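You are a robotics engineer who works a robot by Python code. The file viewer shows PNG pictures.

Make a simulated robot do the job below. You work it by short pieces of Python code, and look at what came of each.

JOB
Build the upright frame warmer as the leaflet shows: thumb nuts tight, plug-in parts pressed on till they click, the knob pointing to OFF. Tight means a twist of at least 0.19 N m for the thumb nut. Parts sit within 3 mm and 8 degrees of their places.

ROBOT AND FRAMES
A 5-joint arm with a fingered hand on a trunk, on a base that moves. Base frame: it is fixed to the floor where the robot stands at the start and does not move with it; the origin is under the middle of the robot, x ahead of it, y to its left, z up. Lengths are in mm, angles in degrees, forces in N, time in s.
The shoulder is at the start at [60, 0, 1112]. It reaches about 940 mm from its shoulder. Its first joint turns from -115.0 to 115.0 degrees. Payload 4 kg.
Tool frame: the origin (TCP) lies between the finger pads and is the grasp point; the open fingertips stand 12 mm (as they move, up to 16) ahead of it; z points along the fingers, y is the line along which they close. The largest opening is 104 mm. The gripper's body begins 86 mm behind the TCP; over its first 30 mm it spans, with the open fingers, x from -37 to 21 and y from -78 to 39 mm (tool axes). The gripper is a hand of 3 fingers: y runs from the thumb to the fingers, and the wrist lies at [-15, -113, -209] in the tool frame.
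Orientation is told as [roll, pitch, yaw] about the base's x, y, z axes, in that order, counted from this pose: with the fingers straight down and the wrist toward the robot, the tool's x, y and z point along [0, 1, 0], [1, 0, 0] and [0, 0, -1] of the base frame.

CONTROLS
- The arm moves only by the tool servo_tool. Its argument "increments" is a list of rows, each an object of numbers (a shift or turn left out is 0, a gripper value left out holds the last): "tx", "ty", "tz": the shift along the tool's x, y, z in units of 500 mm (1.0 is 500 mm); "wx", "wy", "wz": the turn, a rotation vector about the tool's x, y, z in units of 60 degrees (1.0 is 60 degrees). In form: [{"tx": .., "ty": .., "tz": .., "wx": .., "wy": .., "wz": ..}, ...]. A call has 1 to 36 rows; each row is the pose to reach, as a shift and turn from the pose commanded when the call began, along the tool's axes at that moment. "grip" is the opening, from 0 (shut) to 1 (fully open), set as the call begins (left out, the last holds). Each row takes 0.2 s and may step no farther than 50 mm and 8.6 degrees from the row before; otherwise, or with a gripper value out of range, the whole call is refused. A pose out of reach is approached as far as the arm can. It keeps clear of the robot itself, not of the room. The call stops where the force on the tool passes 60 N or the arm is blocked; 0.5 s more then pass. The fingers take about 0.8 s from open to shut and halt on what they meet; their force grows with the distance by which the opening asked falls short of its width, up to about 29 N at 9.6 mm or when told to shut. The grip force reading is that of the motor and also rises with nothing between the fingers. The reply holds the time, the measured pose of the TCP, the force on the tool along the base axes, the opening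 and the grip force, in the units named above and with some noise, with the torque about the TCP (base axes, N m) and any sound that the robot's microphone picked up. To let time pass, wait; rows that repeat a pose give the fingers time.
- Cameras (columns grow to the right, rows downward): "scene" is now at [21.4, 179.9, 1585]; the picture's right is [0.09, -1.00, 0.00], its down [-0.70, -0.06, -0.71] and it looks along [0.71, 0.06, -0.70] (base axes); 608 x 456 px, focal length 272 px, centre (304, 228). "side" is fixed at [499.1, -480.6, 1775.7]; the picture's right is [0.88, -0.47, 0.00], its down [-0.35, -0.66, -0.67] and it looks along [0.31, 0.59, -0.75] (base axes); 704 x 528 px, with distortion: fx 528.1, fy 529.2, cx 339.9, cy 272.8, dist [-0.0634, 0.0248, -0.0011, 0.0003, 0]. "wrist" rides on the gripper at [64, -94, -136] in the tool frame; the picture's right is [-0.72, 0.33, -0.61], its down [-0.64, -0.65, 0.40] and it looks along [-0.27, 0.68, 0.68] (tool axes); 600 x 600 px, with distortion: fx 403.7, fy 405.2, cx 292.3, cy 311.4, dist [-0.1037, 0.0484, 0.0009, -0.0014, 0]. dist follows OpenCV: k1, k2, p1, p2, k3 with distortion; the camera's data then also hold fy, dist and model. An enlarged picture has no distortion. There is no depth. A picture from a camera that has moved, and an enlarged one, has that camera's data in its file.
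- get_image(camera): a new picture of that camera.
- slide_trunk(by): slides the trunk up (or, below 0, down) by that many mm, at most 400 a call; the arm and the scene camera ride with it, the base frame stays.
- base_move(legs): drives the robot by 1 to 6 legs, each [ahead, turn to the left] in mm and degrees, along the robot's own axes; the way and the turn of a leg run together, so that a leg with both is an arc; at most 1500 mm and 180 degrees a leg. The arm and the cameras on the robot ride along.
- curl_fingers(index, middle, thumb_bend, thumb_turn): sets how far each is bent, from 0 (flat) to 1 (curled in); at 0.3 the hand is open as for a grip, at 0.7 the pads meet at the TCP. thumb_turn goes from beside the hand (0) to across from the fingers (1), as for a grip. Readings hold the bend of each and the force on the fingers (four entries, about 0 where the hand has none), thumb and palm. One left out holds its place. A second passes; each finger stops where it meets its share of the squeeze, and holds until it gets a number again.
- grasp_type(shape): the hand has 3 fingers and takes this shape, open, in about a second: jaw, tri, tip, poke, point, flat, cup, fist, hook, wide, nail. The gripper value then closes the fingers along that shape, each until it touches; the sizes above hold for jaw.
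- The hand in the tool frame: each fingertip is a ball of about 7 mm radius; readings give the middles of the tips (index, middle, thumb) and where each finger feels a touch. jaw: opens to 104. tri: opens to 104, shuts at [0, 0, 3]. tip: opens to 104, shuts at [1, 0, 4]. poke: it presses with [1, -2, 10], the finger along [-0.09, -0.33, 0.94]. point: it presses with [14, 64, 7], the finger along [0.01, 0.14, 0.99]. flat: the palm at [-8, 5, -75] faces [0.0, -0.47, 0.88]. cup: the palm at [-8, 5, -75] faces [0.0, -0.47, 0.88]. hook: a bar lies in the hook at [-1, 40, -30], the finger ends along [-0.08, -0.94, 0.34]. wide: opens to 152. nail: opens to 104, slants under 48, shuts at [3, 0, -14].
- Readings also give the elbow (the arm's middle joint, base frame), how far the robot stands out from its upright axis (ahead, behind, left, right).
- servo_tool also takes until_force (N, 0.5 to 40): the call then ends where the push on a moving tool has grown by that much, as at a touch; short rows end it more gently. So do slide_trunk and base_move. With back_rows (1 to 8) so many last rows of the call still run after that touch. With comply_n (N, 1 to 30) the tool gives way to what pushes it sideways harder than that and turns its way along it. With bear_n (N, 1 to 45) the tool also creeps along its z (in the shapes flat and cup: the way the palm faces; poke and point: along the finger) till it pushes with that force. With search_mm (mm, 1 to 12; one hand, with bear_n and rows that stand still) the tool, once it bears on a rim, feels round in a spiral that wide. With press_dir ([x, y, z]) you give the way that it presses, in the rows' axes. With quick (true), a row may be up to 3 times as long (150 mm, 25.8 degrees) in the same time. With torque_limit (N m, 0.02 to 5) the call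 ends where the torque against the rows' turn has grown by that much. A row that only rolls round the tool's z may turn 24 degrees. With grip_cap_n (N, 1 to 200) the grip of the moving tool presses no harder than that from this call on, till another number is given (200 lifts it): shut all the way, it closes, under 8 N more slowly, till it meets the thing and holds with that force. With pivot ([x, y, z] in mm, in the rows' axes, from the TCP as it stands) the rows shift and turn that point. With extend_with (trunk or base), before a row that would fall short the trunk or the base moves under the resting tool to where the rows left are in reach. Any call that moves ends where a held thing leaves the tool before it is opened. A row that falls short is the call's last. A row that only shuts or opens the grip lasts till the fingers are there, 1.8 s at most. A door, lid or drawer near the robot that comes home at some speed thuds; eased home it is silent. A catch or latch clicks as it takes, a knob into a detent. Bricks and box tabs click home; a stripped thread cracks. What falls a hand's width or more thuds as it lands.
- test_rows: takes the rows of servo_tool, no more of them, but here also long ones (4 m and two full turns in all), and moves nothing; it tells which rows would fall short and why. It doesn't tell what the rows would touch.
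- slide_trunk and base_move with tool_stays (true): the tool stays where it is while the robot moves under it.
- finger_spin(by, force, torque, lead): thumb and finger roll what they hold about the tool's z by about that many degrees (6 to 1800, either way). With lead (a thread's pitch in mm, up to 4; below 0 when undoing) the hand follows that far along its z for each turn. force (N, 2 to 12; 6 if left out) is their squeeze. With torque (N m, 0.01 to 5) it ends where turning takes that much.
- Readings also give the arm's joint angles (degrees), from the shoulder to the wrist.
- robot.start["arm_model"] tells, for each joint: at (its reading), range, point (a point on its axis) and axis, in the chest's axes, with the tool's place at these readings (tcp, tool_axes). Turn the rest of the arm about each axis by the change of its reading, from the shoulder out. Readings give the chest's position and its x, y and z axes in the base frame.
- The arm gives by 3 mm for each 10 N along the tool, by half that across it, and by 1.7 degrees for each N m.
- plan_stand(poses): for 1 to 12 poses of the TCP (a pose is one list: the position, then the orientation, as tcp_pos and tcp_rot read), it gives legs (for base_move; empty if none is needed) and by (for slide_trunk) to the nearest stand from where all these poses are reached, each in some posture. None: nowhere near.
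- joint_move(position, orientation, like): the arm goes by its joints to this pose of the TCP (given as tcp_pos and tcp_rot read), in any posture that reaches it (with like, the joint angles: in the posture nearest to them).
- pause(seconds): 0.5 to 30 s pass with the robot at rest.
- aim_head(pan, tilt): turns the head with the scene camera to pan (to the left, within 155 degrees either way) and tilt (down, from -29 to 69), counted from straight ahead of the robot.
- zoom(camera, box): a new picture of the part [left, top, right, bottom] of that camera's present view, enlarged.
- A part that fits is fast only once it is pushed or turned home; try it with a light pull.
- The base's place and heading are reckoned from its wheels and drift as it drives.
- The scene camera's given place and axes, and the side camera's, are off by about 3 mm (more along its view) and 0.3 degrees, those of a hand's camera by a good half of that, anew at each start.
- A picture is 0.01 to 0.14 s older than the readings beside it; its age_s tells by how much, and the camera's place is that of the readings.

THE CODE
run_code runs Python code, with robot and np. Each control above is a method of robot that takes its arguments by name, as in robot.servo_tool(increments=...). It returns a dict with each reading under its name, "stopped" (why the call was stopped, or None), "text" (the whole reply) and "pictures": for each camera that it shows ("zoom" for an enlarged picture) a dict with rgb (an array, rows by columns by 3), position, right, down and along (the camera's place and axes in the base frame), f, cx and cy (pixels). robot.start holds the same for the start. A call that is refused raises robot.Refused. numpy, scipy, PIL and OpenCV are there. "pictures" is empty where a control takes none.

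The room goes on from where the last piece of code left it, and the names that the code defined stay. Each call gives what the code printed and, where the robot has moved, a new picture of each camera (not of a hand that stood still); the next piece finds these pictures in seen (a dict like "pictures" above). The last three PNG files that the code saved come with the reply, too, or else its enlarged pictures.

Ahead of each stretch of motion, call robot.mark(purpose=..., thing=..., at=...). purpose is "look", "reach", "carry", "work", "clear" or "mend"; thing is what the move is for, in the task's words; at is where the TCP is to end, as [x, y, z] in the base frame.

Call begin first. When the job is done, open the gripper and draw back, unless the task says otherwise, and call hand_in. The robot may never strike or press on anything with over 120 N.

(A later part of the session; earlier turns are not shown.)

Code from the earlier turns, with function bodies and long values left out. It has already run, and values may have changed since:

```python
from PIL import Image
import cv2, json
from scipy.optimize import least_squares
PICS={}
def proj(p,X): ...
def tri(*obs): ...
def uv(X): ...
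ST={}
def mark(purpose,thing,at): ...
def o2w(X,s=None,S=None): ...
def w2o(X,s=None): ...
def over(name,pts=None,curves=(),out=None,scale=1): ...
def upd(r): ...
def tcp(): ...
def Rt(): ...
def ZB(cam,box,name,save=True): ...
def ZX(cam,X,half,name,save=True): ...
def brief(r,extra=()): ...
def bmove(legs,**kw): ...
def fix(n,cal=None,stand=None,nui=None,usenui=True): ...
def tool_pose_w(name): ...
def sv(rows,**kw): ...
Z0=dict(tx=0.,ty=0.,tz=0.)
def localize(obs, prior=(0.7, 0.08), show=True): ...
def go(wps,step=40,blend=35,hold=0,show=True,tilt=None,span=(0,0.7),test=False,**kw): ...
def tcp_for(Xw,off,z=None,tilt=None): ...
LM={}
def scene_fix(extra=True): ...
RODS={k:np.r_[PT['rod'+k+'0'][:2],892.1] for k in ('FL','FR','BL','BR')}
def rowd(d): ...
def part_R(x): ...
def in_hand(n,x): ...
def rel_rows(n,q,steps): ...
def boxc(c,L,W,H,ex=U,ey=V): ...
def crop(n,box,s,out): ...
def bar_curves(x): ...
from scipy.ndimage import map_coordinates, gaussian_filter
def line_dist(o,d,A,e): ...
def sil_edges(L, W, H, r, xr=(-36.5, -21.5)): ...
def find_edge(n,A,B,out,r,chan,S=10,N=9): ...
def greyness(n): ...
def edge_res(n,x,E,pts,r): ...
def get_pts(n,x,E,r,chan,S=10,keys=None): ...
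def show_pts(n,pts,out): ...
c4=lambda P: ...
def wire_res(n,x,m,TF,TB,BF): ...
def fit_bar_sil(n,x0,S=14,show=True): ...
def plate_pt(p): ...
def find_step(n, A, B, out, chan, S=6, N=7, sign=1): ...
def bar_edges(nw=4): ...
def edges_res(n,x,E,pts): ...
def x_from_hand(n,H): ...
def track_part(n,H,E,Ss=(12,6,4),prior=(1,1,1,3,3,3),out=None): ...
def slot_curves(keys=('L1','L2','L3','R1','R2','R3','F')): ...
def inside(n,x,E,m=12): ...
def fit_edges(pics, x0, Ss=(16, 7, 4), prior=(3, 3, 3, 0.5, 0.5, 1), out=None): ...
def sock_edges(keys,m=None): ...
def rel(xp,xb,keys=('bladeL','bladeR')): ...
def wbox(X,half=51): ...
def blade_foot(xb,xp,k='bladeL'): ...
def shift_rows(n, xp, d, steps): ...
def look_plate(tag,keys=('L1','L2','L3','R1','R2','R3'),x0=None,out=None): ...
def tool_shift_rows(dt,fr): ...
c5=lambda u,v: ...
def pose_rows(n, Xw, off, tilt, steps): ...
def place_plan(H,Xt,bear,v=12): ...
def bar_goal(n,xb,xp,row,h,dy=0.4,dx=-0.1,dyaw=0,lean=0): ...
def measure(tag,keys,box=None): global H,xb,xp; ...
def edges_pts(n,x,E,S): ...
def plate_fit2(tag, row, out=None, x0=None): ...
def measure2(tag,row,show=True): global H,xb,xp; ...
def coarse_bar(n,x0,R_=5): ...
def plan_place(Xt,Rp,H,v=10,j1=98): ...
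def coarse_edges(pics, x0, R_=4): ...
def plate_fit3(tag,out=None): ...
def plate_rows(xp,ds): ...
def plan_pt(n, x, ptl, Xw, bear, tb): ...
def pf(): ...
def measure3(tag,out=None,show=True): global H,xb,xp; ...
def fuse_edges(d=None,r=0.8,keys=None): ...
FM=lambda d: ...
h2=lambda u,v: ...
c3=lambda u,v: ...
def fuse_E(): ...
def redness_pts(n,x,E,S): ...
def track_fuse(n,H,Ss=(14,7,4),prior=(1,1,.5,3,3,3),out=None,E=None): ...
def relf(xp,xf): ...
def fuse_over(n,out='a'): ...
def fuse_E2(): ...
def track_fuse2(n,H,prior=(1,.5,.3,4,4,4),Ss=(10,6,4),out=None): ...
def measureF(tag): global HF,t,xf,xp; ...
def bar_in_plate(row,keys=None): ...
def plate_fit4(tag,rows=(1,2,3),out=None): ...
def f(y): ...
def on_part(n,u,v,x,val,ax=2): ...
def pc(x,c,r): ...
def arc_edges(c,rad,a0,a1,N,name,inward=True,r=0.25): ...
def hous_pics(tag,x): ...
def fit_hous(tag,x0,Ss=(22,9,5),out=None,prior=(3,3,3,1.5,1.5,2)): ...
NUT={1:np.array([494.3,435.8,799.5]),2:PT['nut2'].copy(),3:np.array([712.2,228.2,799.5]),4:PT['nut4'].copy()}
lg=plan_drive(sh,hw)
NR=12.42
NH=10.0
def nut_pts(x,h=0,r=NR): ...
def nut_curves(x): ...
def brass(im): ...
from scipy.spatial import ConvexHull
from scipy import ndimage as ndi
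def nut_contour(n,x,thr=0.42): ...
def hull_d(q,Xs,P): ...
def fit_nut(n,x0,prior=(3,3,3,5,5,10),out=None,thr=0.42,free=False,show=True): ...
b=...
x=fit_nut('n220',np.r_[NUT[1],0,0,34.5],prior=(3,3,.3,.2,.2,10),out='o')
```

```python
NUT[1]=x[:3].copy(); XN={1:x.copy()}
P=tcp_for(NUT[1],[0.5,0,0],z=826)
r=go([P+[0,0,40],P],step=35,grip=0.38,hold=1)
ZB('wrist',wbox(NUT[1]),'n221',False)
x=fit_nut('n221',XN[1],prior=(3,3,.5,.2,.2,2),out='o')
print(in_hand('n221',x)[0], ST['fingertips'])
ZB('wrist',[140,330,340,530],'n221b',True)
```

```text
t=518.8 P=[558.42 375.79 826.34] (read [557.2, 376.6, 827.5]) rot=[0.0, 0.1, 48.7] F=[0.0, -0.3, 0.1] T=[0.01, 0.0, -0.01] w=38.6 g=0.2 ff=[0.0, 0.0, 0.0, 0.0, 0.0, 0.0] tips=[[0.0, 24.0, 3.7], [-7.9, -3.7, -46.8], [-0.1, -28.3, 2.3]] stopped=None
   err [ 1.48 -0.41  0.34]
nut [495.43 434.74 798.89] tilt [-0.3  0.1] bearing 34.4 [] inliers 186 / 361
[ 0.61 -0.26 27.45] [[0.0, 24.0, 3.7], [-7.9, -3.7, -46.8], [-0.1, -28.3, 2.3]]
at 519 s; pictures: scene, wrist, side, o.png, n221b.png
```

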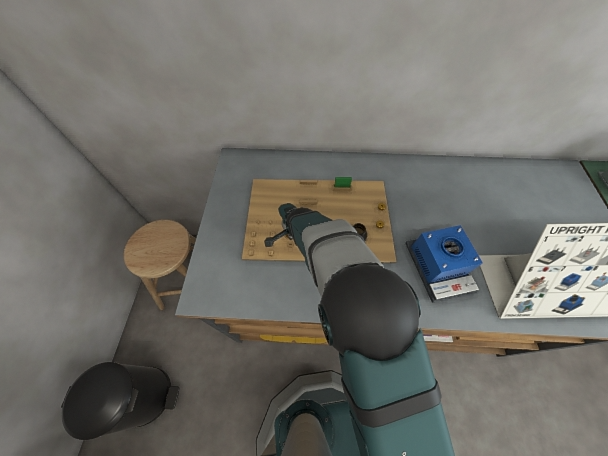

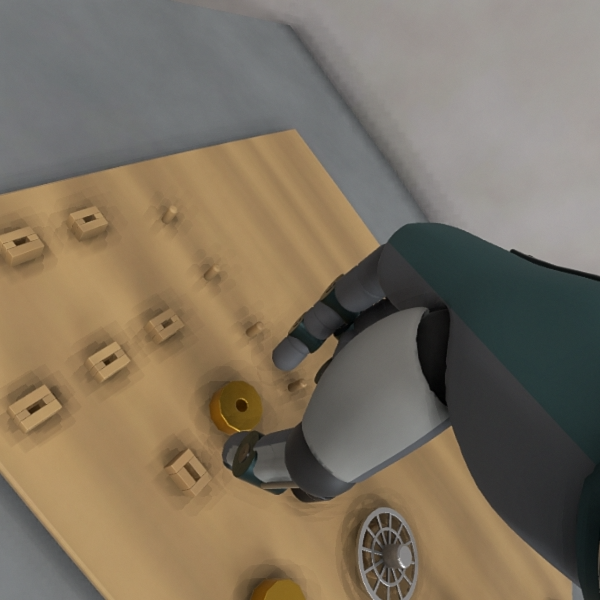

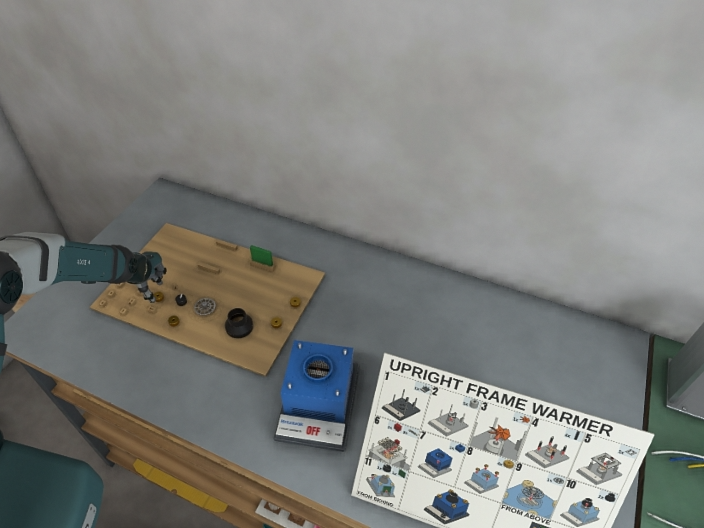

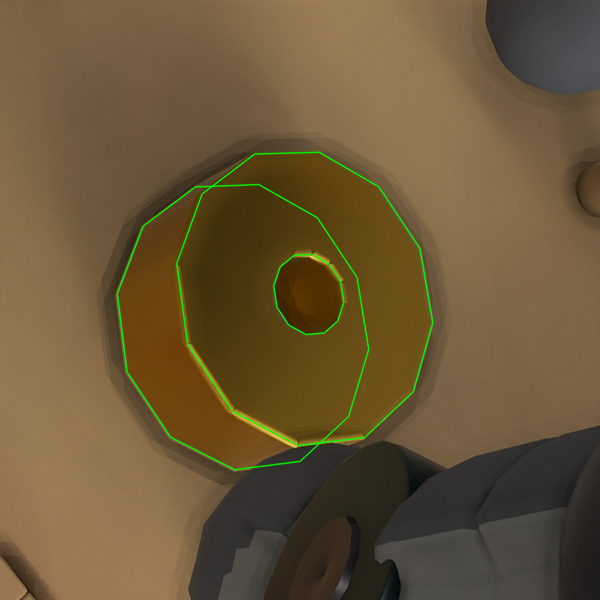

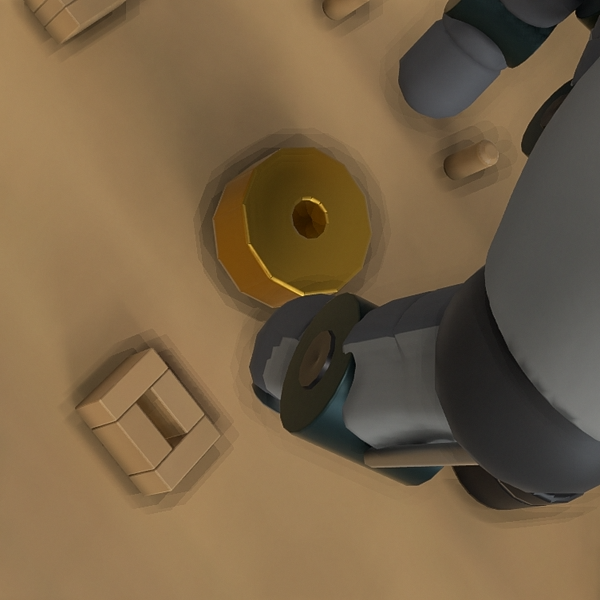

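```python
H=in_hand('n221',x); dt=H[0]-[0.4,-1.7,1.0]; print(dt)
r=sv(tool_shift_rows(dt,[0.3,0.65,0.9,1.0]))
r=sv([Z0],grip=0,grip_cap_n=8)
ZB('wrist',wbox(x[:3]),'n222',False)
x2=fit_nut('n222',x,prior=(2,2,2,5,5,10),out='o')
print(in_hand('n222',x2)[0])
ZB('wrist',[160,310,360,510],'n222b',True)
```

```text
[ 0.21  1.44 26.45]
t=519.9 P=[558.76 377.11 800.22] (read [558.3, 376.8, 799.5]) rot=[0.0, 0.1, 48.7] F=[2.2, 1.7, 1.9] T=[0.06, 0.01, 0.0] w=37.8 g=0.0 ff=[1.0, 0.0, 0.1, 0.0, 2.5, 0.1] tips=[[0.7, 26.3, 4.4], [-9.0, -4.3, -47.4], [-0.7, -26.3, 3.2]] stopped=None
   >> touch: [[2.9, 28.0, 11.4], -, [2.6, -33.0, 6.8]]
t=520.6 P=[558.62 377.42 800.26] (read [557.4, 377.9, 799.1]) rot=[0.0, -0.2, 48.8] F=[0.5, 1.3, 2.9] T=[0.06, -0.1, 0.0] w=26.6 g=0.0 ff=[3.1, 0.0, 0.0, 0.1, 0.1, 0.0] tips=[[-0.3, 21.7, 4.0], [-9.0, -4.3, -47.4], [0.3, -20.1, 3.3]] stopped=None
   >> mean force: [1.36, 0.81, 2.87]
   >> touch: [[2.0, 24.0, 12.6], -, -]
nut [495.62 436.5  799.87] tilt [-1.5  0.2] bearing 32.9 [] inliers 181 / 393
[ 0.48 -0.07  0.39]
at 521 s; pictures: scene, wrist, side, o.png, n222b.png
```

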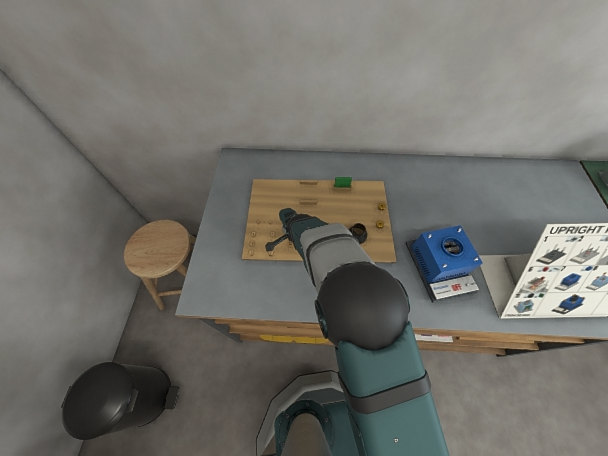

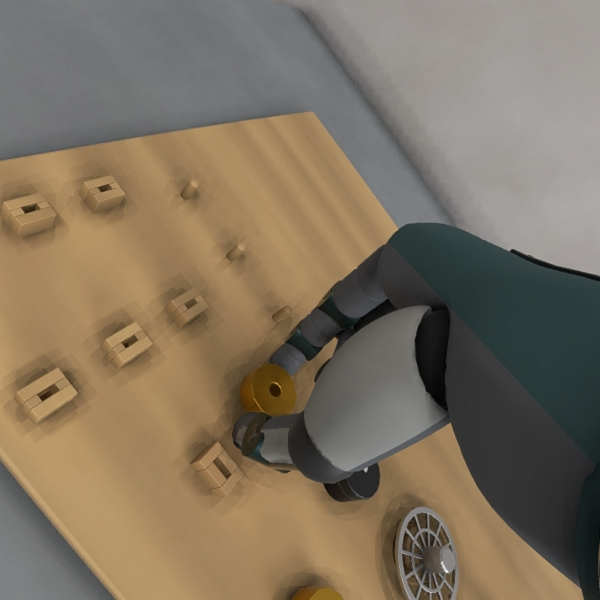

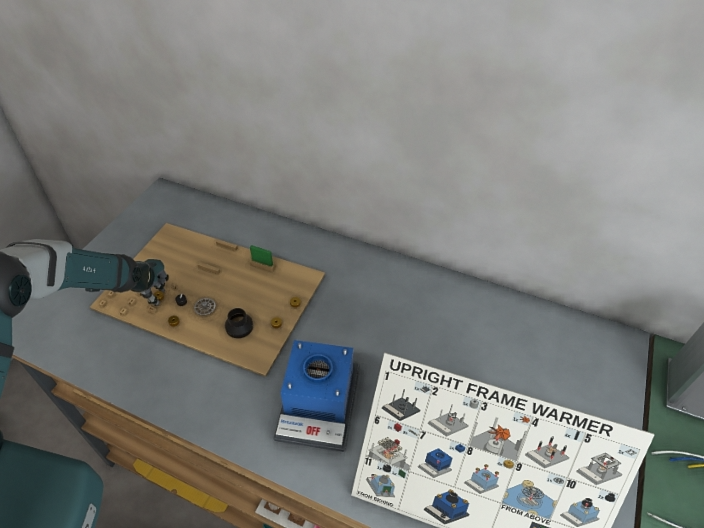

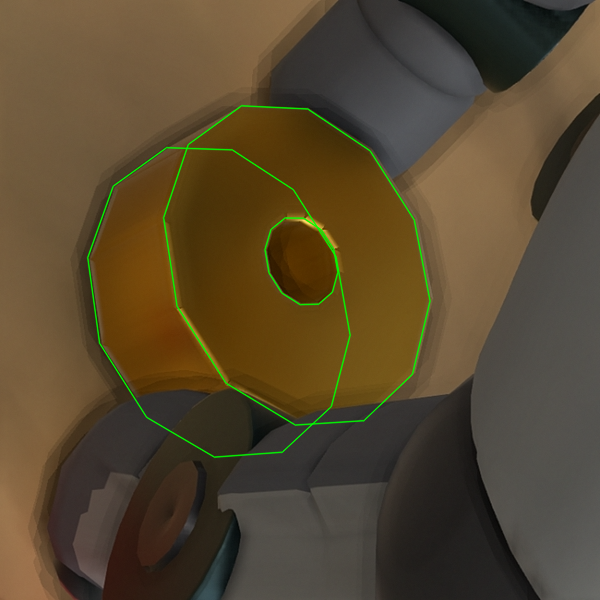

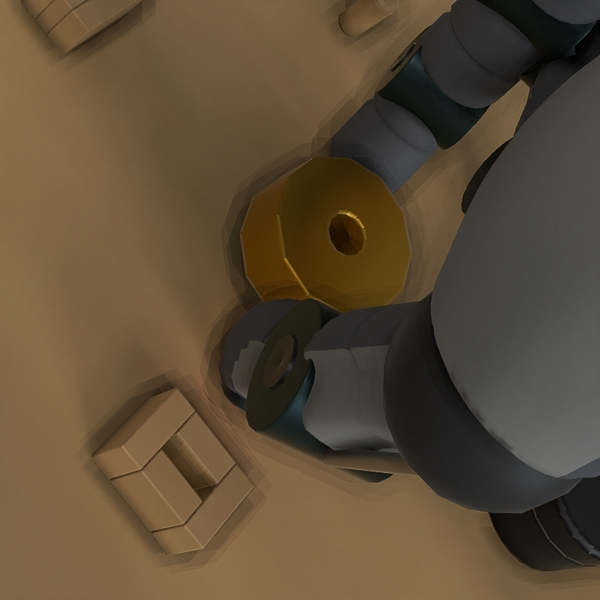

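```python
r=sv([rowd([0,0,1.6])]*4,grip=0,grip_cap_n=8)
ZB('wrist',wbox(x[:3]),'n223',False)
x2=fit_nut('n223',x2,prior=(2,2,2,5,5,10),out='o')
print(in_hand('n223',x2)[0])
```

```text
t=522.1 P=[556.58 377.54 802.34] (read [557.1, 377.7, 799.6]) rot=[0.0, 0.0, 48.8] F=[0.5, -0.4, 0.6] T=[0.0, -0.01, 0.0] w=18.9 g=8.4 ff=[7.6, 0.1, 0.0, 0.0, 7.6, 0.0] tips=[[-0.2, 16.9, 4.0], [-9.7, -2.5, -56.3], [-0.2, -18.3, 3.7]] stopped=None
   >> mean force: [-0.08, -0.14, -0.07]
   >> touch: [[1.3, 12.0, 3.5], -, [0.7, -12.1, 2.8]]
nut [493.63 436.41 800.84] tilt [-2.5 -2.2] bearing 30.2 [] inliers 160 / 388
[ 0.46 -0.02  1.5 ]
at 522 s; pictures: scene, wrist, side, o.png
```

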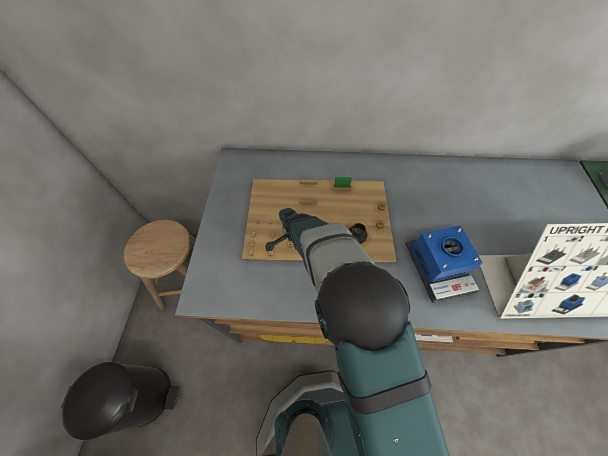

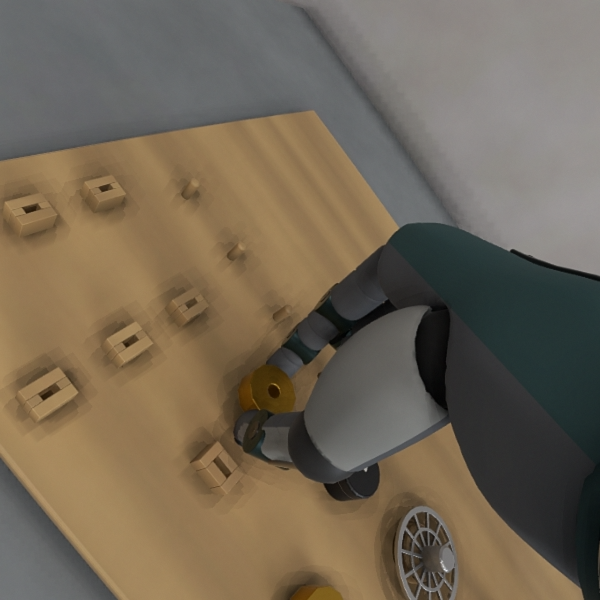

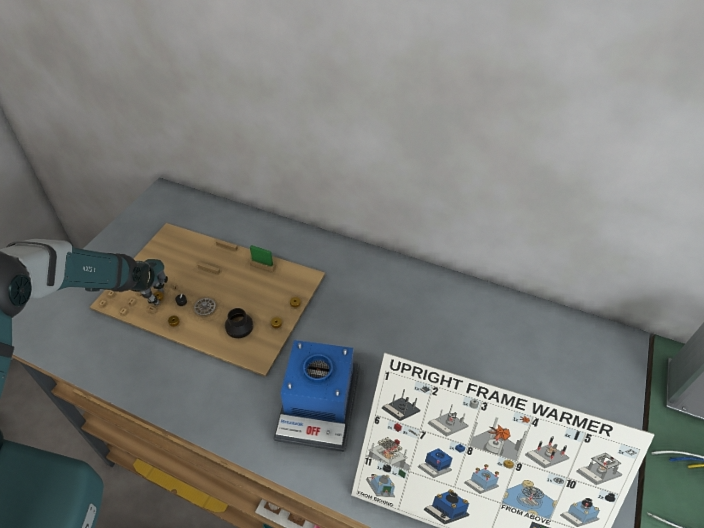

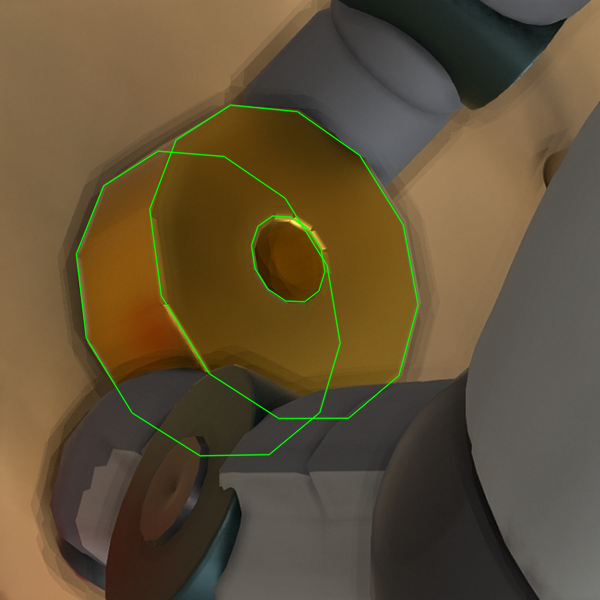

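```python
LM.pop('nut1',None)
HN=in_hand('n223',x2)
RT={k:np.r_[RODS[k][:2],892.1] for k in RODS}
P=tcp_for(RT['FL'],[0.5,0,0],z=925); P0=tcp()
mark('carry','thumb nut',[P[0],P[1],905])
print(uv(o2w(P0)),uv(o2w(P)))
M1=P0+(P-P0)*0.25; M1[2]=905; M2=P0+(P-P0)*0.75; M2[2]=940
r=go([P0+[0,0,35],M1,M2,P+[0,0,12],P],step=38,blend=40,hold=1)
ZB('wrist',[205,335,325,455],'n224',False)
x=fit_nut('n224',x_from_hand('n224',HN),prior=(1.5,1.5,1.5,5,5,10),out='o'); HN=in_hand('n224',x); print(HN[0])
over('n224',pts=[RT['FL']],out='o2')
```

```text
[-31.52 658.26 802.34] [397.88 518.53 925.  ]
t=525.6 P=[666.83 -60.71 923.69] (read [666.5, -60.2, 924.2]) rot=[-0.1, -0.1, 6.7] F=[-0.3, 1.1, -0.4] T=[-0.03, 0.02, -0.03] w=17.8 g=7.8 ff=[6.9, 0.0, 0.0, 0.1, 7.0, 0.0] tips=[[-0.2, 15.7, 3.9], [-9.1, -2.6, -58.8], [0.5, -17.6, 2.7]] stopped=None
   >> touch: [[-0.5, 12.5, 4.5], -, [2.0, -12.0, 3.2]]
   err [ 0.88 -0.13 -1.31]
nut [655.34  14.11 920.69] tilt [-2.5 -0.7] bearing -13.1 [] inliers 162 / 319
[0.22 1.07 3.  ]
at 526 s; pictures: scene, wrist, side, o.png, o2.png
```

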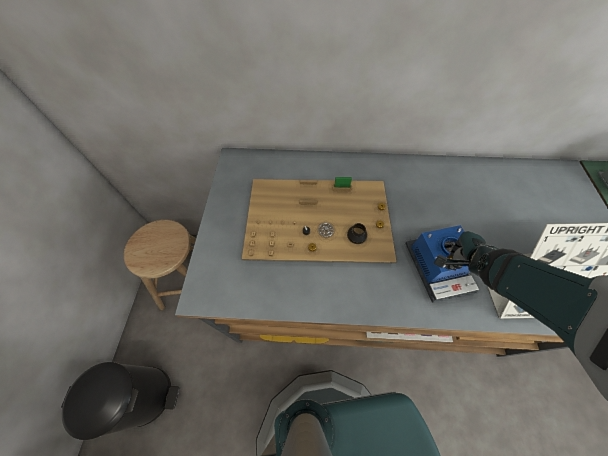

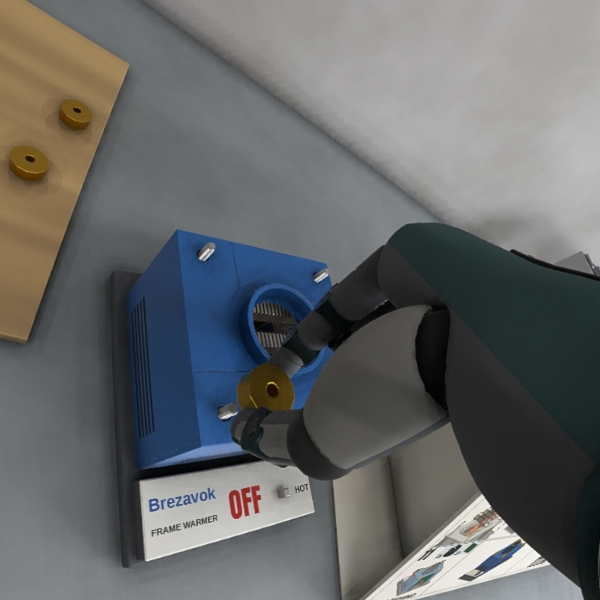

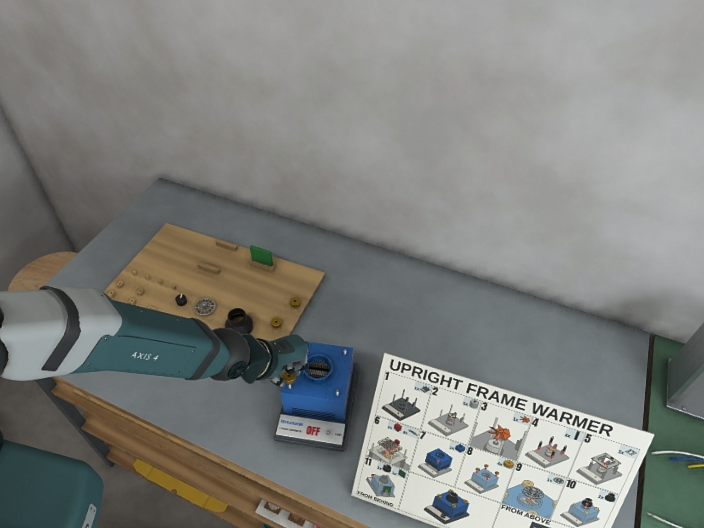

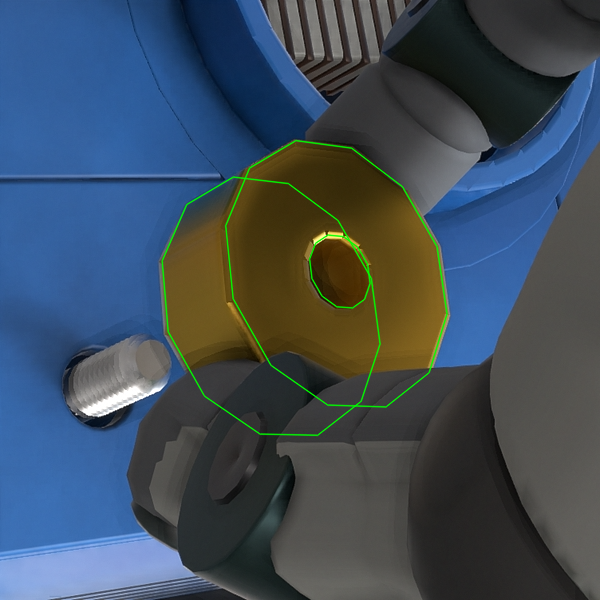

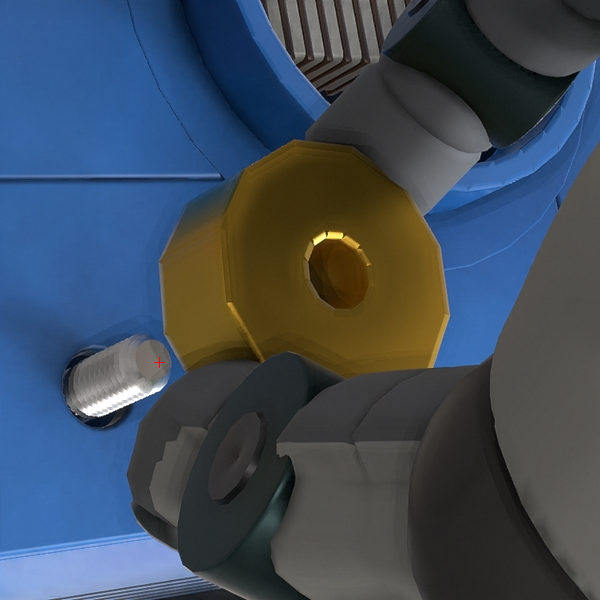

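```python
def nut_E(n,x,skip=True):
    q=fix(n); R=part_R(x); cam=(q['position']-x[:3])@R; a=np.radians(15+30*np.arange(13)); E={}; rb=.25
    Vt=np.c_[np.cos(a),np.sin(a),np.zeros(13)]*(NR-rb/0.966); fr=[]
    for i in range(12):
        m=np.array([np.cos(a[i]+np.pi/12),np.sin(a[i]+np.pi/12),0]); front=(cam-m*12)@m>0; fr.append(front)
        A,B=Vt[i]*.8+Vt[i+1]*.2,Vt[i]*.2+Vt[i+1]*.8
        if front: E[f'b{i}x']=(A-[0,0,NH-rb],B-[0,0,NH-rb],m-[0,0,1],rb)
        else: E[f't{i}x']=(A-[0,0,rb],B-[0,0,rb],m+[0,0,1],rb)
    for i in range(12):
        if fr[i]!=fr[i-1]: E[f'v{i}x']=(Vt[i]-[0,0,2],Vt[i]-[0,0,NH-2],Vt[i]/NR,rb)
    if skip:
        b=brass(PICS[n]['rgb']); out={}
        for k,(A,B,o_,r) in E.items():
            ok=True
            for X in (A,B):
                p=proj(q,x[:3]+R@X); c=proj(q,x[:3]+R@[0,0,-5]); p=p+(c-p)/np.linalg.norm(c-p)*7
                if p.min()<5 or p.max()>594 or b[int(p[1])-1:int(p[1])+2,int(p[0])-1:int(p[0])+2].mean()<0.12: ok=False
            if ok: out[k]=(A,B,o_,r)
        E=out
    return E
def fit_nut2(n,x0,prior=(2,2,2,5,5,10),out=None):
    x=fit_edges({n:nut_E(n,x0)},x0,Ss=(6,4),prior=prior,out=out); H=in_hand(n,x); print('  in hand',H[0].round(2)); return x,H
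for n in ['n221','n223']:
    xx=fit_nut(n,np.r_[NUT[1],0,0,33],show=False); fit_nut2(n,xx)
xa,Ha=fit_nut2('n224',x,out='e')
ZX('side',RT['FL']+[0,0,12],58.7,'s224',False)
over('s224',curves=nut_curves(xa)[:2],pts=[RT['FL'],RT['FR']],out='o2')
```

```text
fit uv [-30.06 656.9  801.27] [-1.22 -0.74 34.02] med res 0.019 n 105
  in hand [ 1.57 -1.6  25.07]
fit uv [-32.37 656.58 802.89] [-1.48 -2.26 29.93] med res 0.023 n 81
  in hand [ 1.29 -1.36 -0.55]
fit uv [396.22 518.74 924.01] [ -0.44  -1.58 -13.99] med res 0.014 n 63
  in hand [ 1.83 -1.37 -0.33]
at 526 s; pictures: en224.png, o2.png
```

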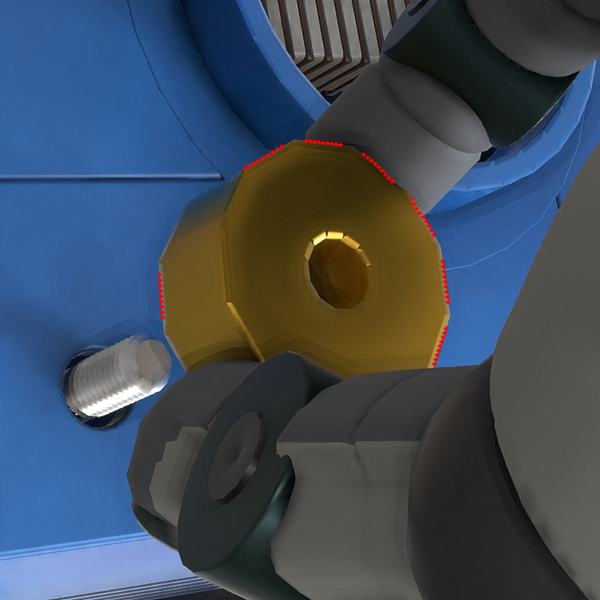

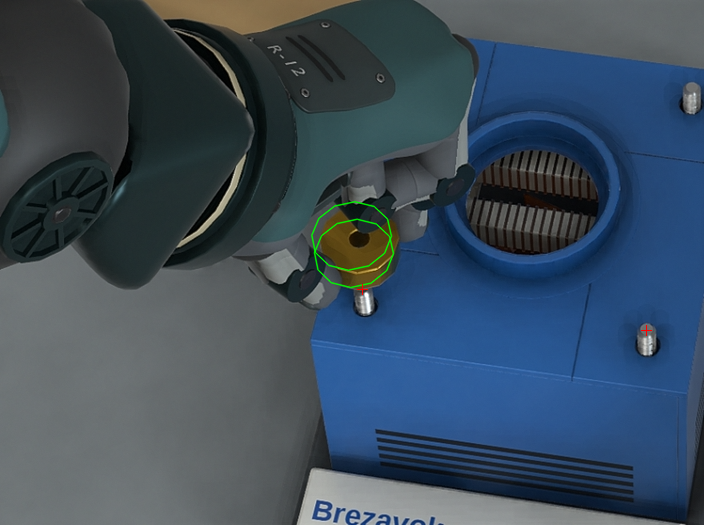

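```python
NR=12.55
def nut_pts(x,h=0,r=None):
    r=NR if r is None else r
    a=np.radians(15+30*np.arange(13)); return x[:3]+np.c_[r*np.cos(a),r*np.sin(a),np.full(13,-h)]@part_R(x).T
for n in ['n220','w208nut1','n221','n223']:
    xx=fit_nut(n,np.r_[NUT[1],0,0,33],show=False); fit_nut2(n,xx,prior=(2,2,2,.3,.3,5) if n!='n223' else (2,2,2,5,5,5))
ZB('wrist',[170,215,270,315],'n224BL',True); ZB('wrist',[270,225,370,325],'n224BR',True)
crop('s224',(300,180,420,330),5,'c')
```

```text
fit uv [-30.44 658.55 797.93] [-2.31  0.39 34.52] med res 0.028 n 124
  in hand [ -1.65   5.64 134.86]
fit uv [-31.1  659.11 798.6 ] [-1.18 -0.42 34.35] med res 0.019 n 125
  in hand [ 82.35 -14.3  131.41]
fit uv [-29.77 657.87 799.74] [-1.19 -0.88 33.92] med res 0.019 n 110
  in hand [ 1.01 -0.75 26.6 ]
fit uv [-31.97 657.4  801.71] [-0.97 -1.32 31.3 ] med res 0.01 n 81
  in hand [ 0.68 -0.69  0.63]
at 526 s; pictures: n224BL.png, n224BR.png, c.png
```

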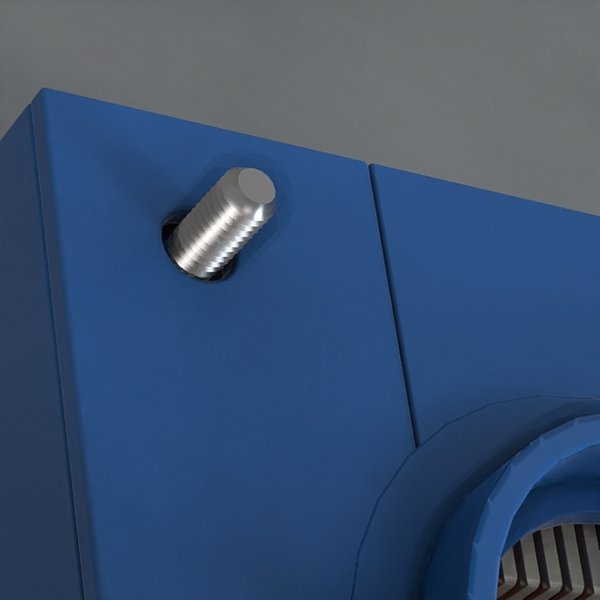

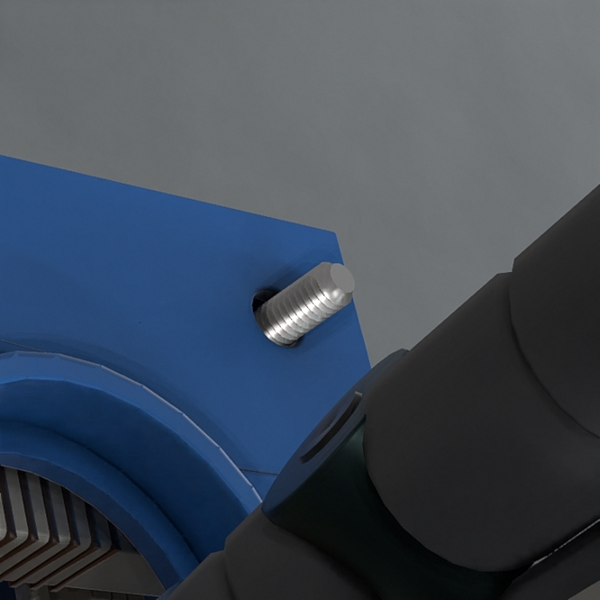

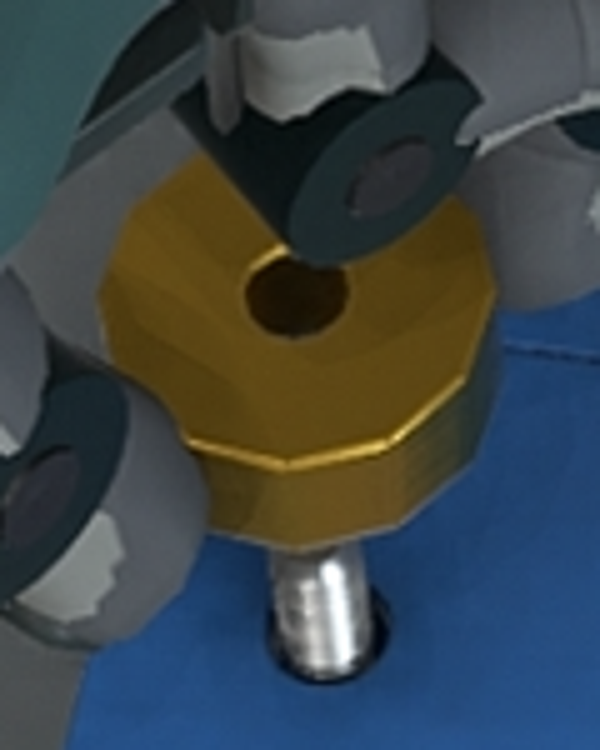

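```python
localize([('n224',RT['FL'],153.5,358.5),('n224BL',RT['BL'],256.5,186),('n224BR',RT['BR'],342,278)],prior=(1.5,.12))
xa,Ha=fit_nut2('n224',x_from_hand('n224',Ha))
print(proj(fix('s224'),RT['FL']),proj(fix('s224'),RT['FL']-[0,0,11.4]),proj(fix('s224'),RT['FR']))
X,e=tri((fix('n224'),338.5,271),(fix('s224'),359.0-0.5,238.0-0.3)); print(X,e,xa[:3],RT['FL'])
P,R=tool_pose_w('n224'); print('in hand',(X-P)@R,'rod in hand',(RT['FL']-P)@R)
```

```text
pose error [ 0.12 -1.04 -0.23 -0.04  0.04  0.3 ] px [ 1.06  0.66 -0.    0.48 -1.25 -1.43]
fit uv [397.6  518.91 922.79] [ -0.2   -0.27 -12.45] med res 0.013 n 63
  in hand [ 1.29 -0.85  0.62]
[362.14 288.68] [364.74 306.7 ] [646.21 330.24]
[654.43  14.18 922.13] [0.17 0.17] [653.57  14.15 922.79] [653.33  14.17 892.1 ]
in hand [ 1.12 -0.01  1.28] rod in hand [ 1.46 -1.12 31.31]
at 526 s; pictures: none, as the robot has not moved
```

```python
d=Rt()@np.array([0.3,-0.8,0]); 
zs=[4,9,13,15,16,17,18,19,20,21,22]
r=sv([rowd([d[0],d[1],-z]) for z in zs],until_force=2.5)
ZB('wrist',[205,335,325,455],'n225',False)
x=fit_nut('n225',x_from_hand('n225',Ha),prior=(1.5,1.5,1.5,5,5,10),show=False); xa,Ha=fit_nut2('n225',x,out='e')
ZX('side',RT['FL']+[0,0,12],58.7,'s225',False); crop('s225',(300,180,420,330),5,'c')
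```

```text
t=528.2 P=[666.62 -60.15 901.18] (read [666.7, -59.4, 900.8]) rot=[-0.1, -0.1, 6.8] F=[-2.4, 0.1, -1.1] T=[-0.02, 0.08, 0.02] w=17.8 g=8.4 ff=[7.0, 0.0, 0.0, 0.1, 8.4, 0.1] tips=[[-0.2, 15.7, 3.9], [-9.1, -2.6, -58.8], [0.5, -17.6, 2.7]] stopped=None
   >> touch: [[0.3, 13.0, 4.5], -, [1.2, -11.4, 3.0]]
fit uv [396.53 519.28 900.3 ] [ -0.75  -2.34 -14.4 ] med res 0.024 n 63
  in hand [ 1.2  -0.61  0.88]
at 528 s; pictures: scene, wrist, side, en225.png, c.png
```

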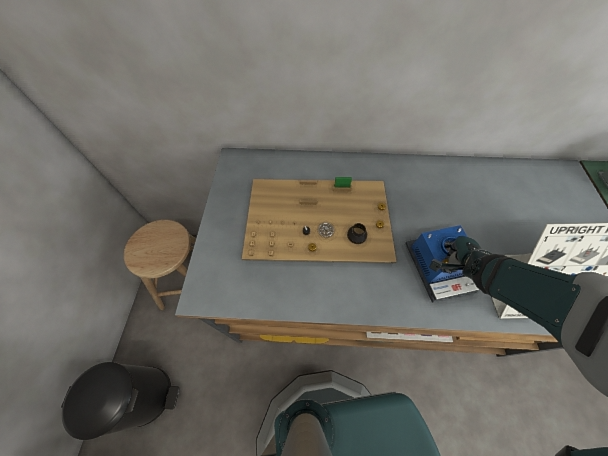

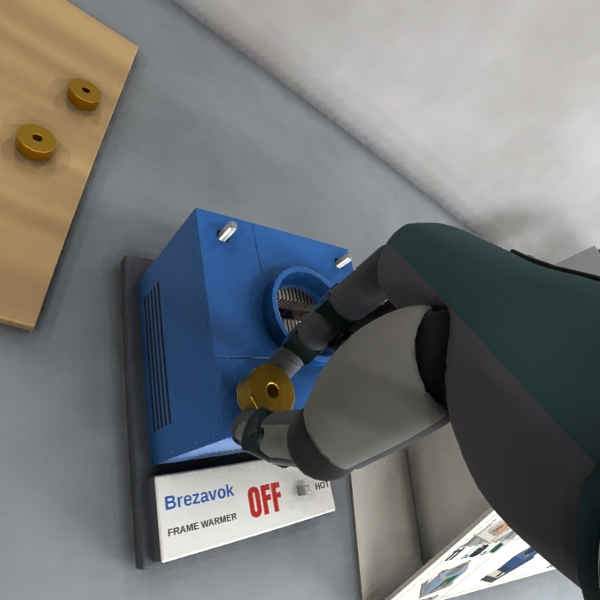

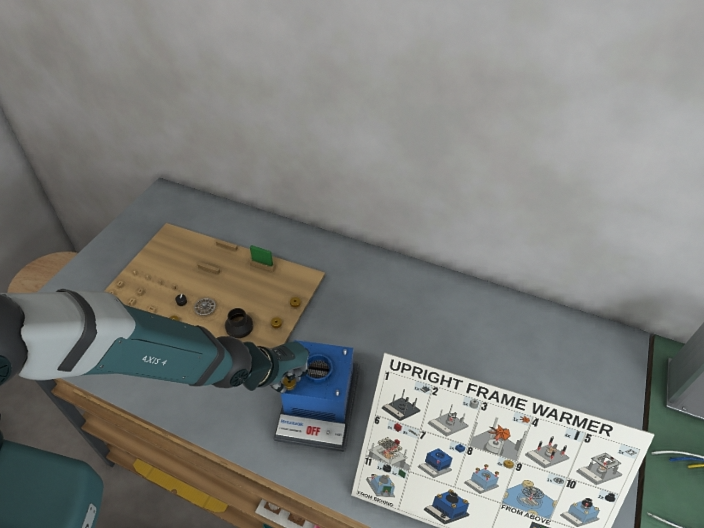

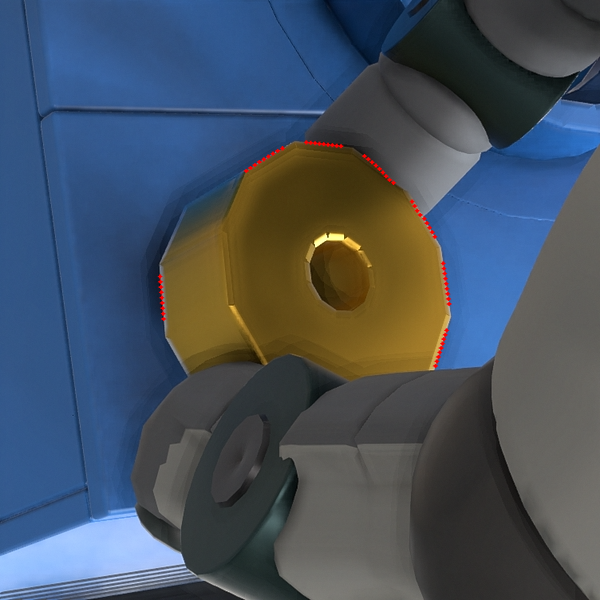

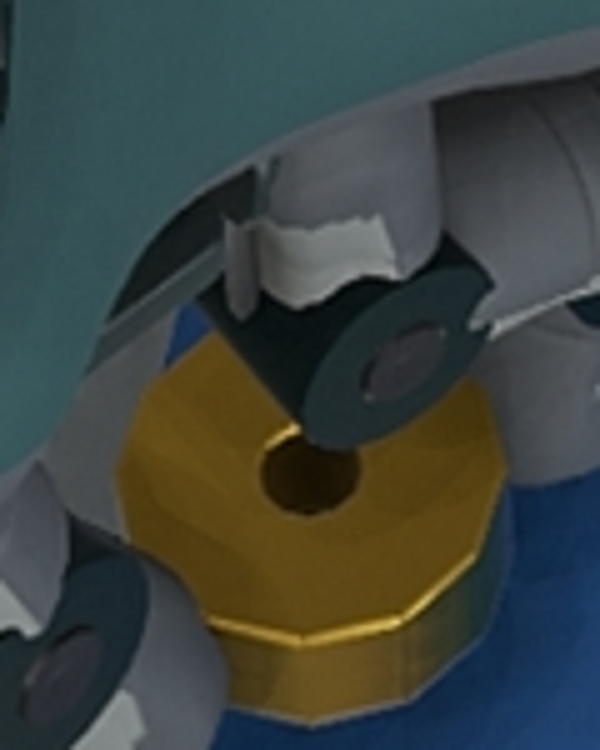

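```python
d=Rt()@np.array([0,-0.3,0]); 
r=sv([rowd([d[0],d[1],-z]) for z in [0.7,1.4,2.1,2.8,3.5,4.2,4.9]],until_force=2.5)
ZB('wrist',[205,335,325,455],'n226',False)
x=fit_nut('n226',x_from_hand('n226',Ha),prior=(1.5,1.5,1.5,5,5,10),show=False); xa,Ha=fit_nut2('n226',x,out='e')
```

```text
t=529.7 P=[665.75 -60.5  900.59] (read [665.9, -60.4, 899.2]) rot=[-0.1, -0.1, 6.8] F=[-1.3, 0.6, 0.4] T=[0.01, -0.03, 0.01] w=17.8 g=7.9 ff=[7.4, 0.1, 0.0, 0.0, 8.4, 0.0] tips=[[-0.2, 15.7, 3.9], [-9.1, -2.6, -58.8], [0.5, -17.6, 2.7]] stopped=stopped in row 5: the force on the tool changed by as much as was asked; the commanded pose now lies on the row's line, as far along as the tool got
   >> touch: [[0.2, 11.7, 4.3], -, [1.2, -11.8, 3.0]]
   >> stopped in row 5: the force on the tool changed by as much as was asked; the commanded pose now lies on the row's line, as far along as the tool got
fit uv [396.19 518.23 899.9 ] [  0.5   -1.49 -15.08] med res 0.031 n 63
  in hand [ 1.3  -0.8   0.69]
at 530 s; pictures: scene, wrist, side, en226.png
```

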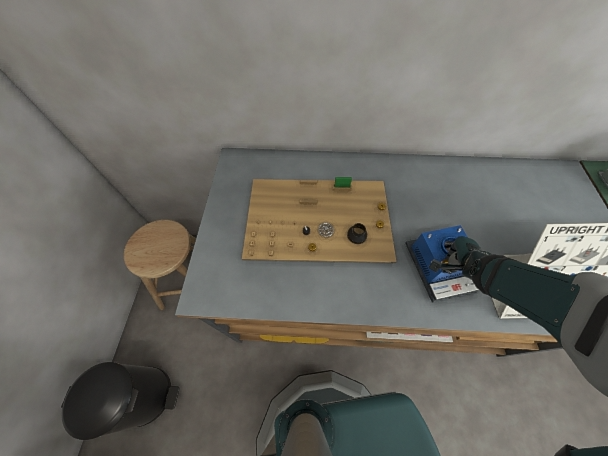

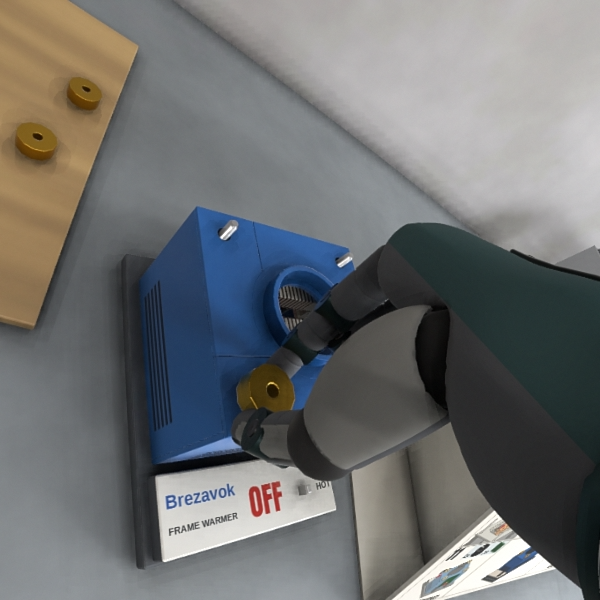

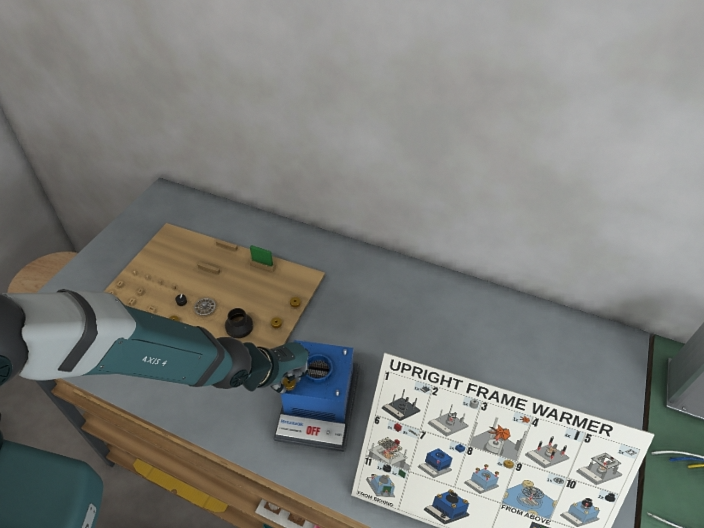

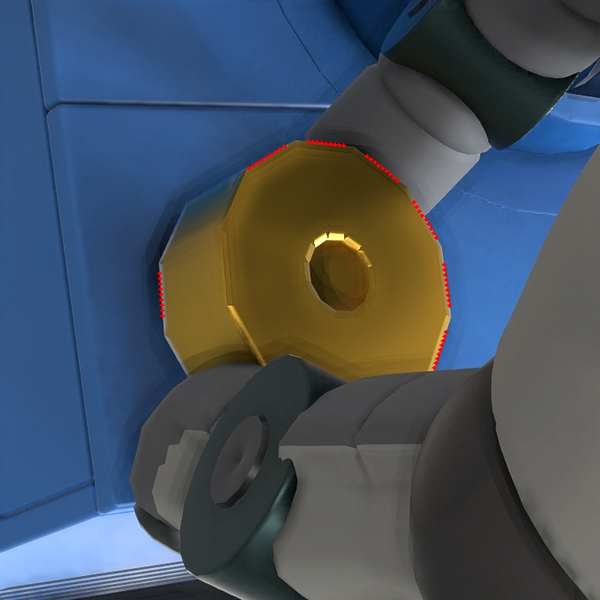

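```python
mark('work','thumb nut',tcp()-[0,0,5])
r=upd(robot.finger_spin(by=360,lead=1.0,torque=0.24)); brief(r)
ZB('wrist',[205,335,325,455],'n227',False)
x=fit_nut('n227',x_from_hand('n227',Ha),prior=(1.5,1.5,1.5,5,5,15),show=False); xa,Ha=fit_nut2('n227',x,out='e')
ZX('side',RT['FL']+[0,0,12],58.7,'s227',False); crop('s227',(300,180,420,330),5,'c')
```

```text
t=550.2 P=[666.4  -61.2  899.55] (read [666.2, -60.0, 898.8]) rot=[-0.1, -0.1, 6.7] F=[-0.1, -0.7, -0.6] T=[0.01, -0.01, -0.01] w=23.8 g=0.0 ff=[0.1, 0.0, 0.0, 0.1, 0.1, 0.0] tips=[[6.0, 19.6, 5.4], [-8.7, -3.6, -51.4], [-5.1, -21.4, 3.1]] stopped=None
   >> fingers rolled: 363.0
   >> strokes: 10
fit uv [396.63 518.26 898.73] [ 0.68 -0.26 -1.74] med res 0.009 n 96
  in hand [ 1.69 -1.15  0.82]
at 550 s; pictures: scene, wrist, side, en227.png, c.png
```

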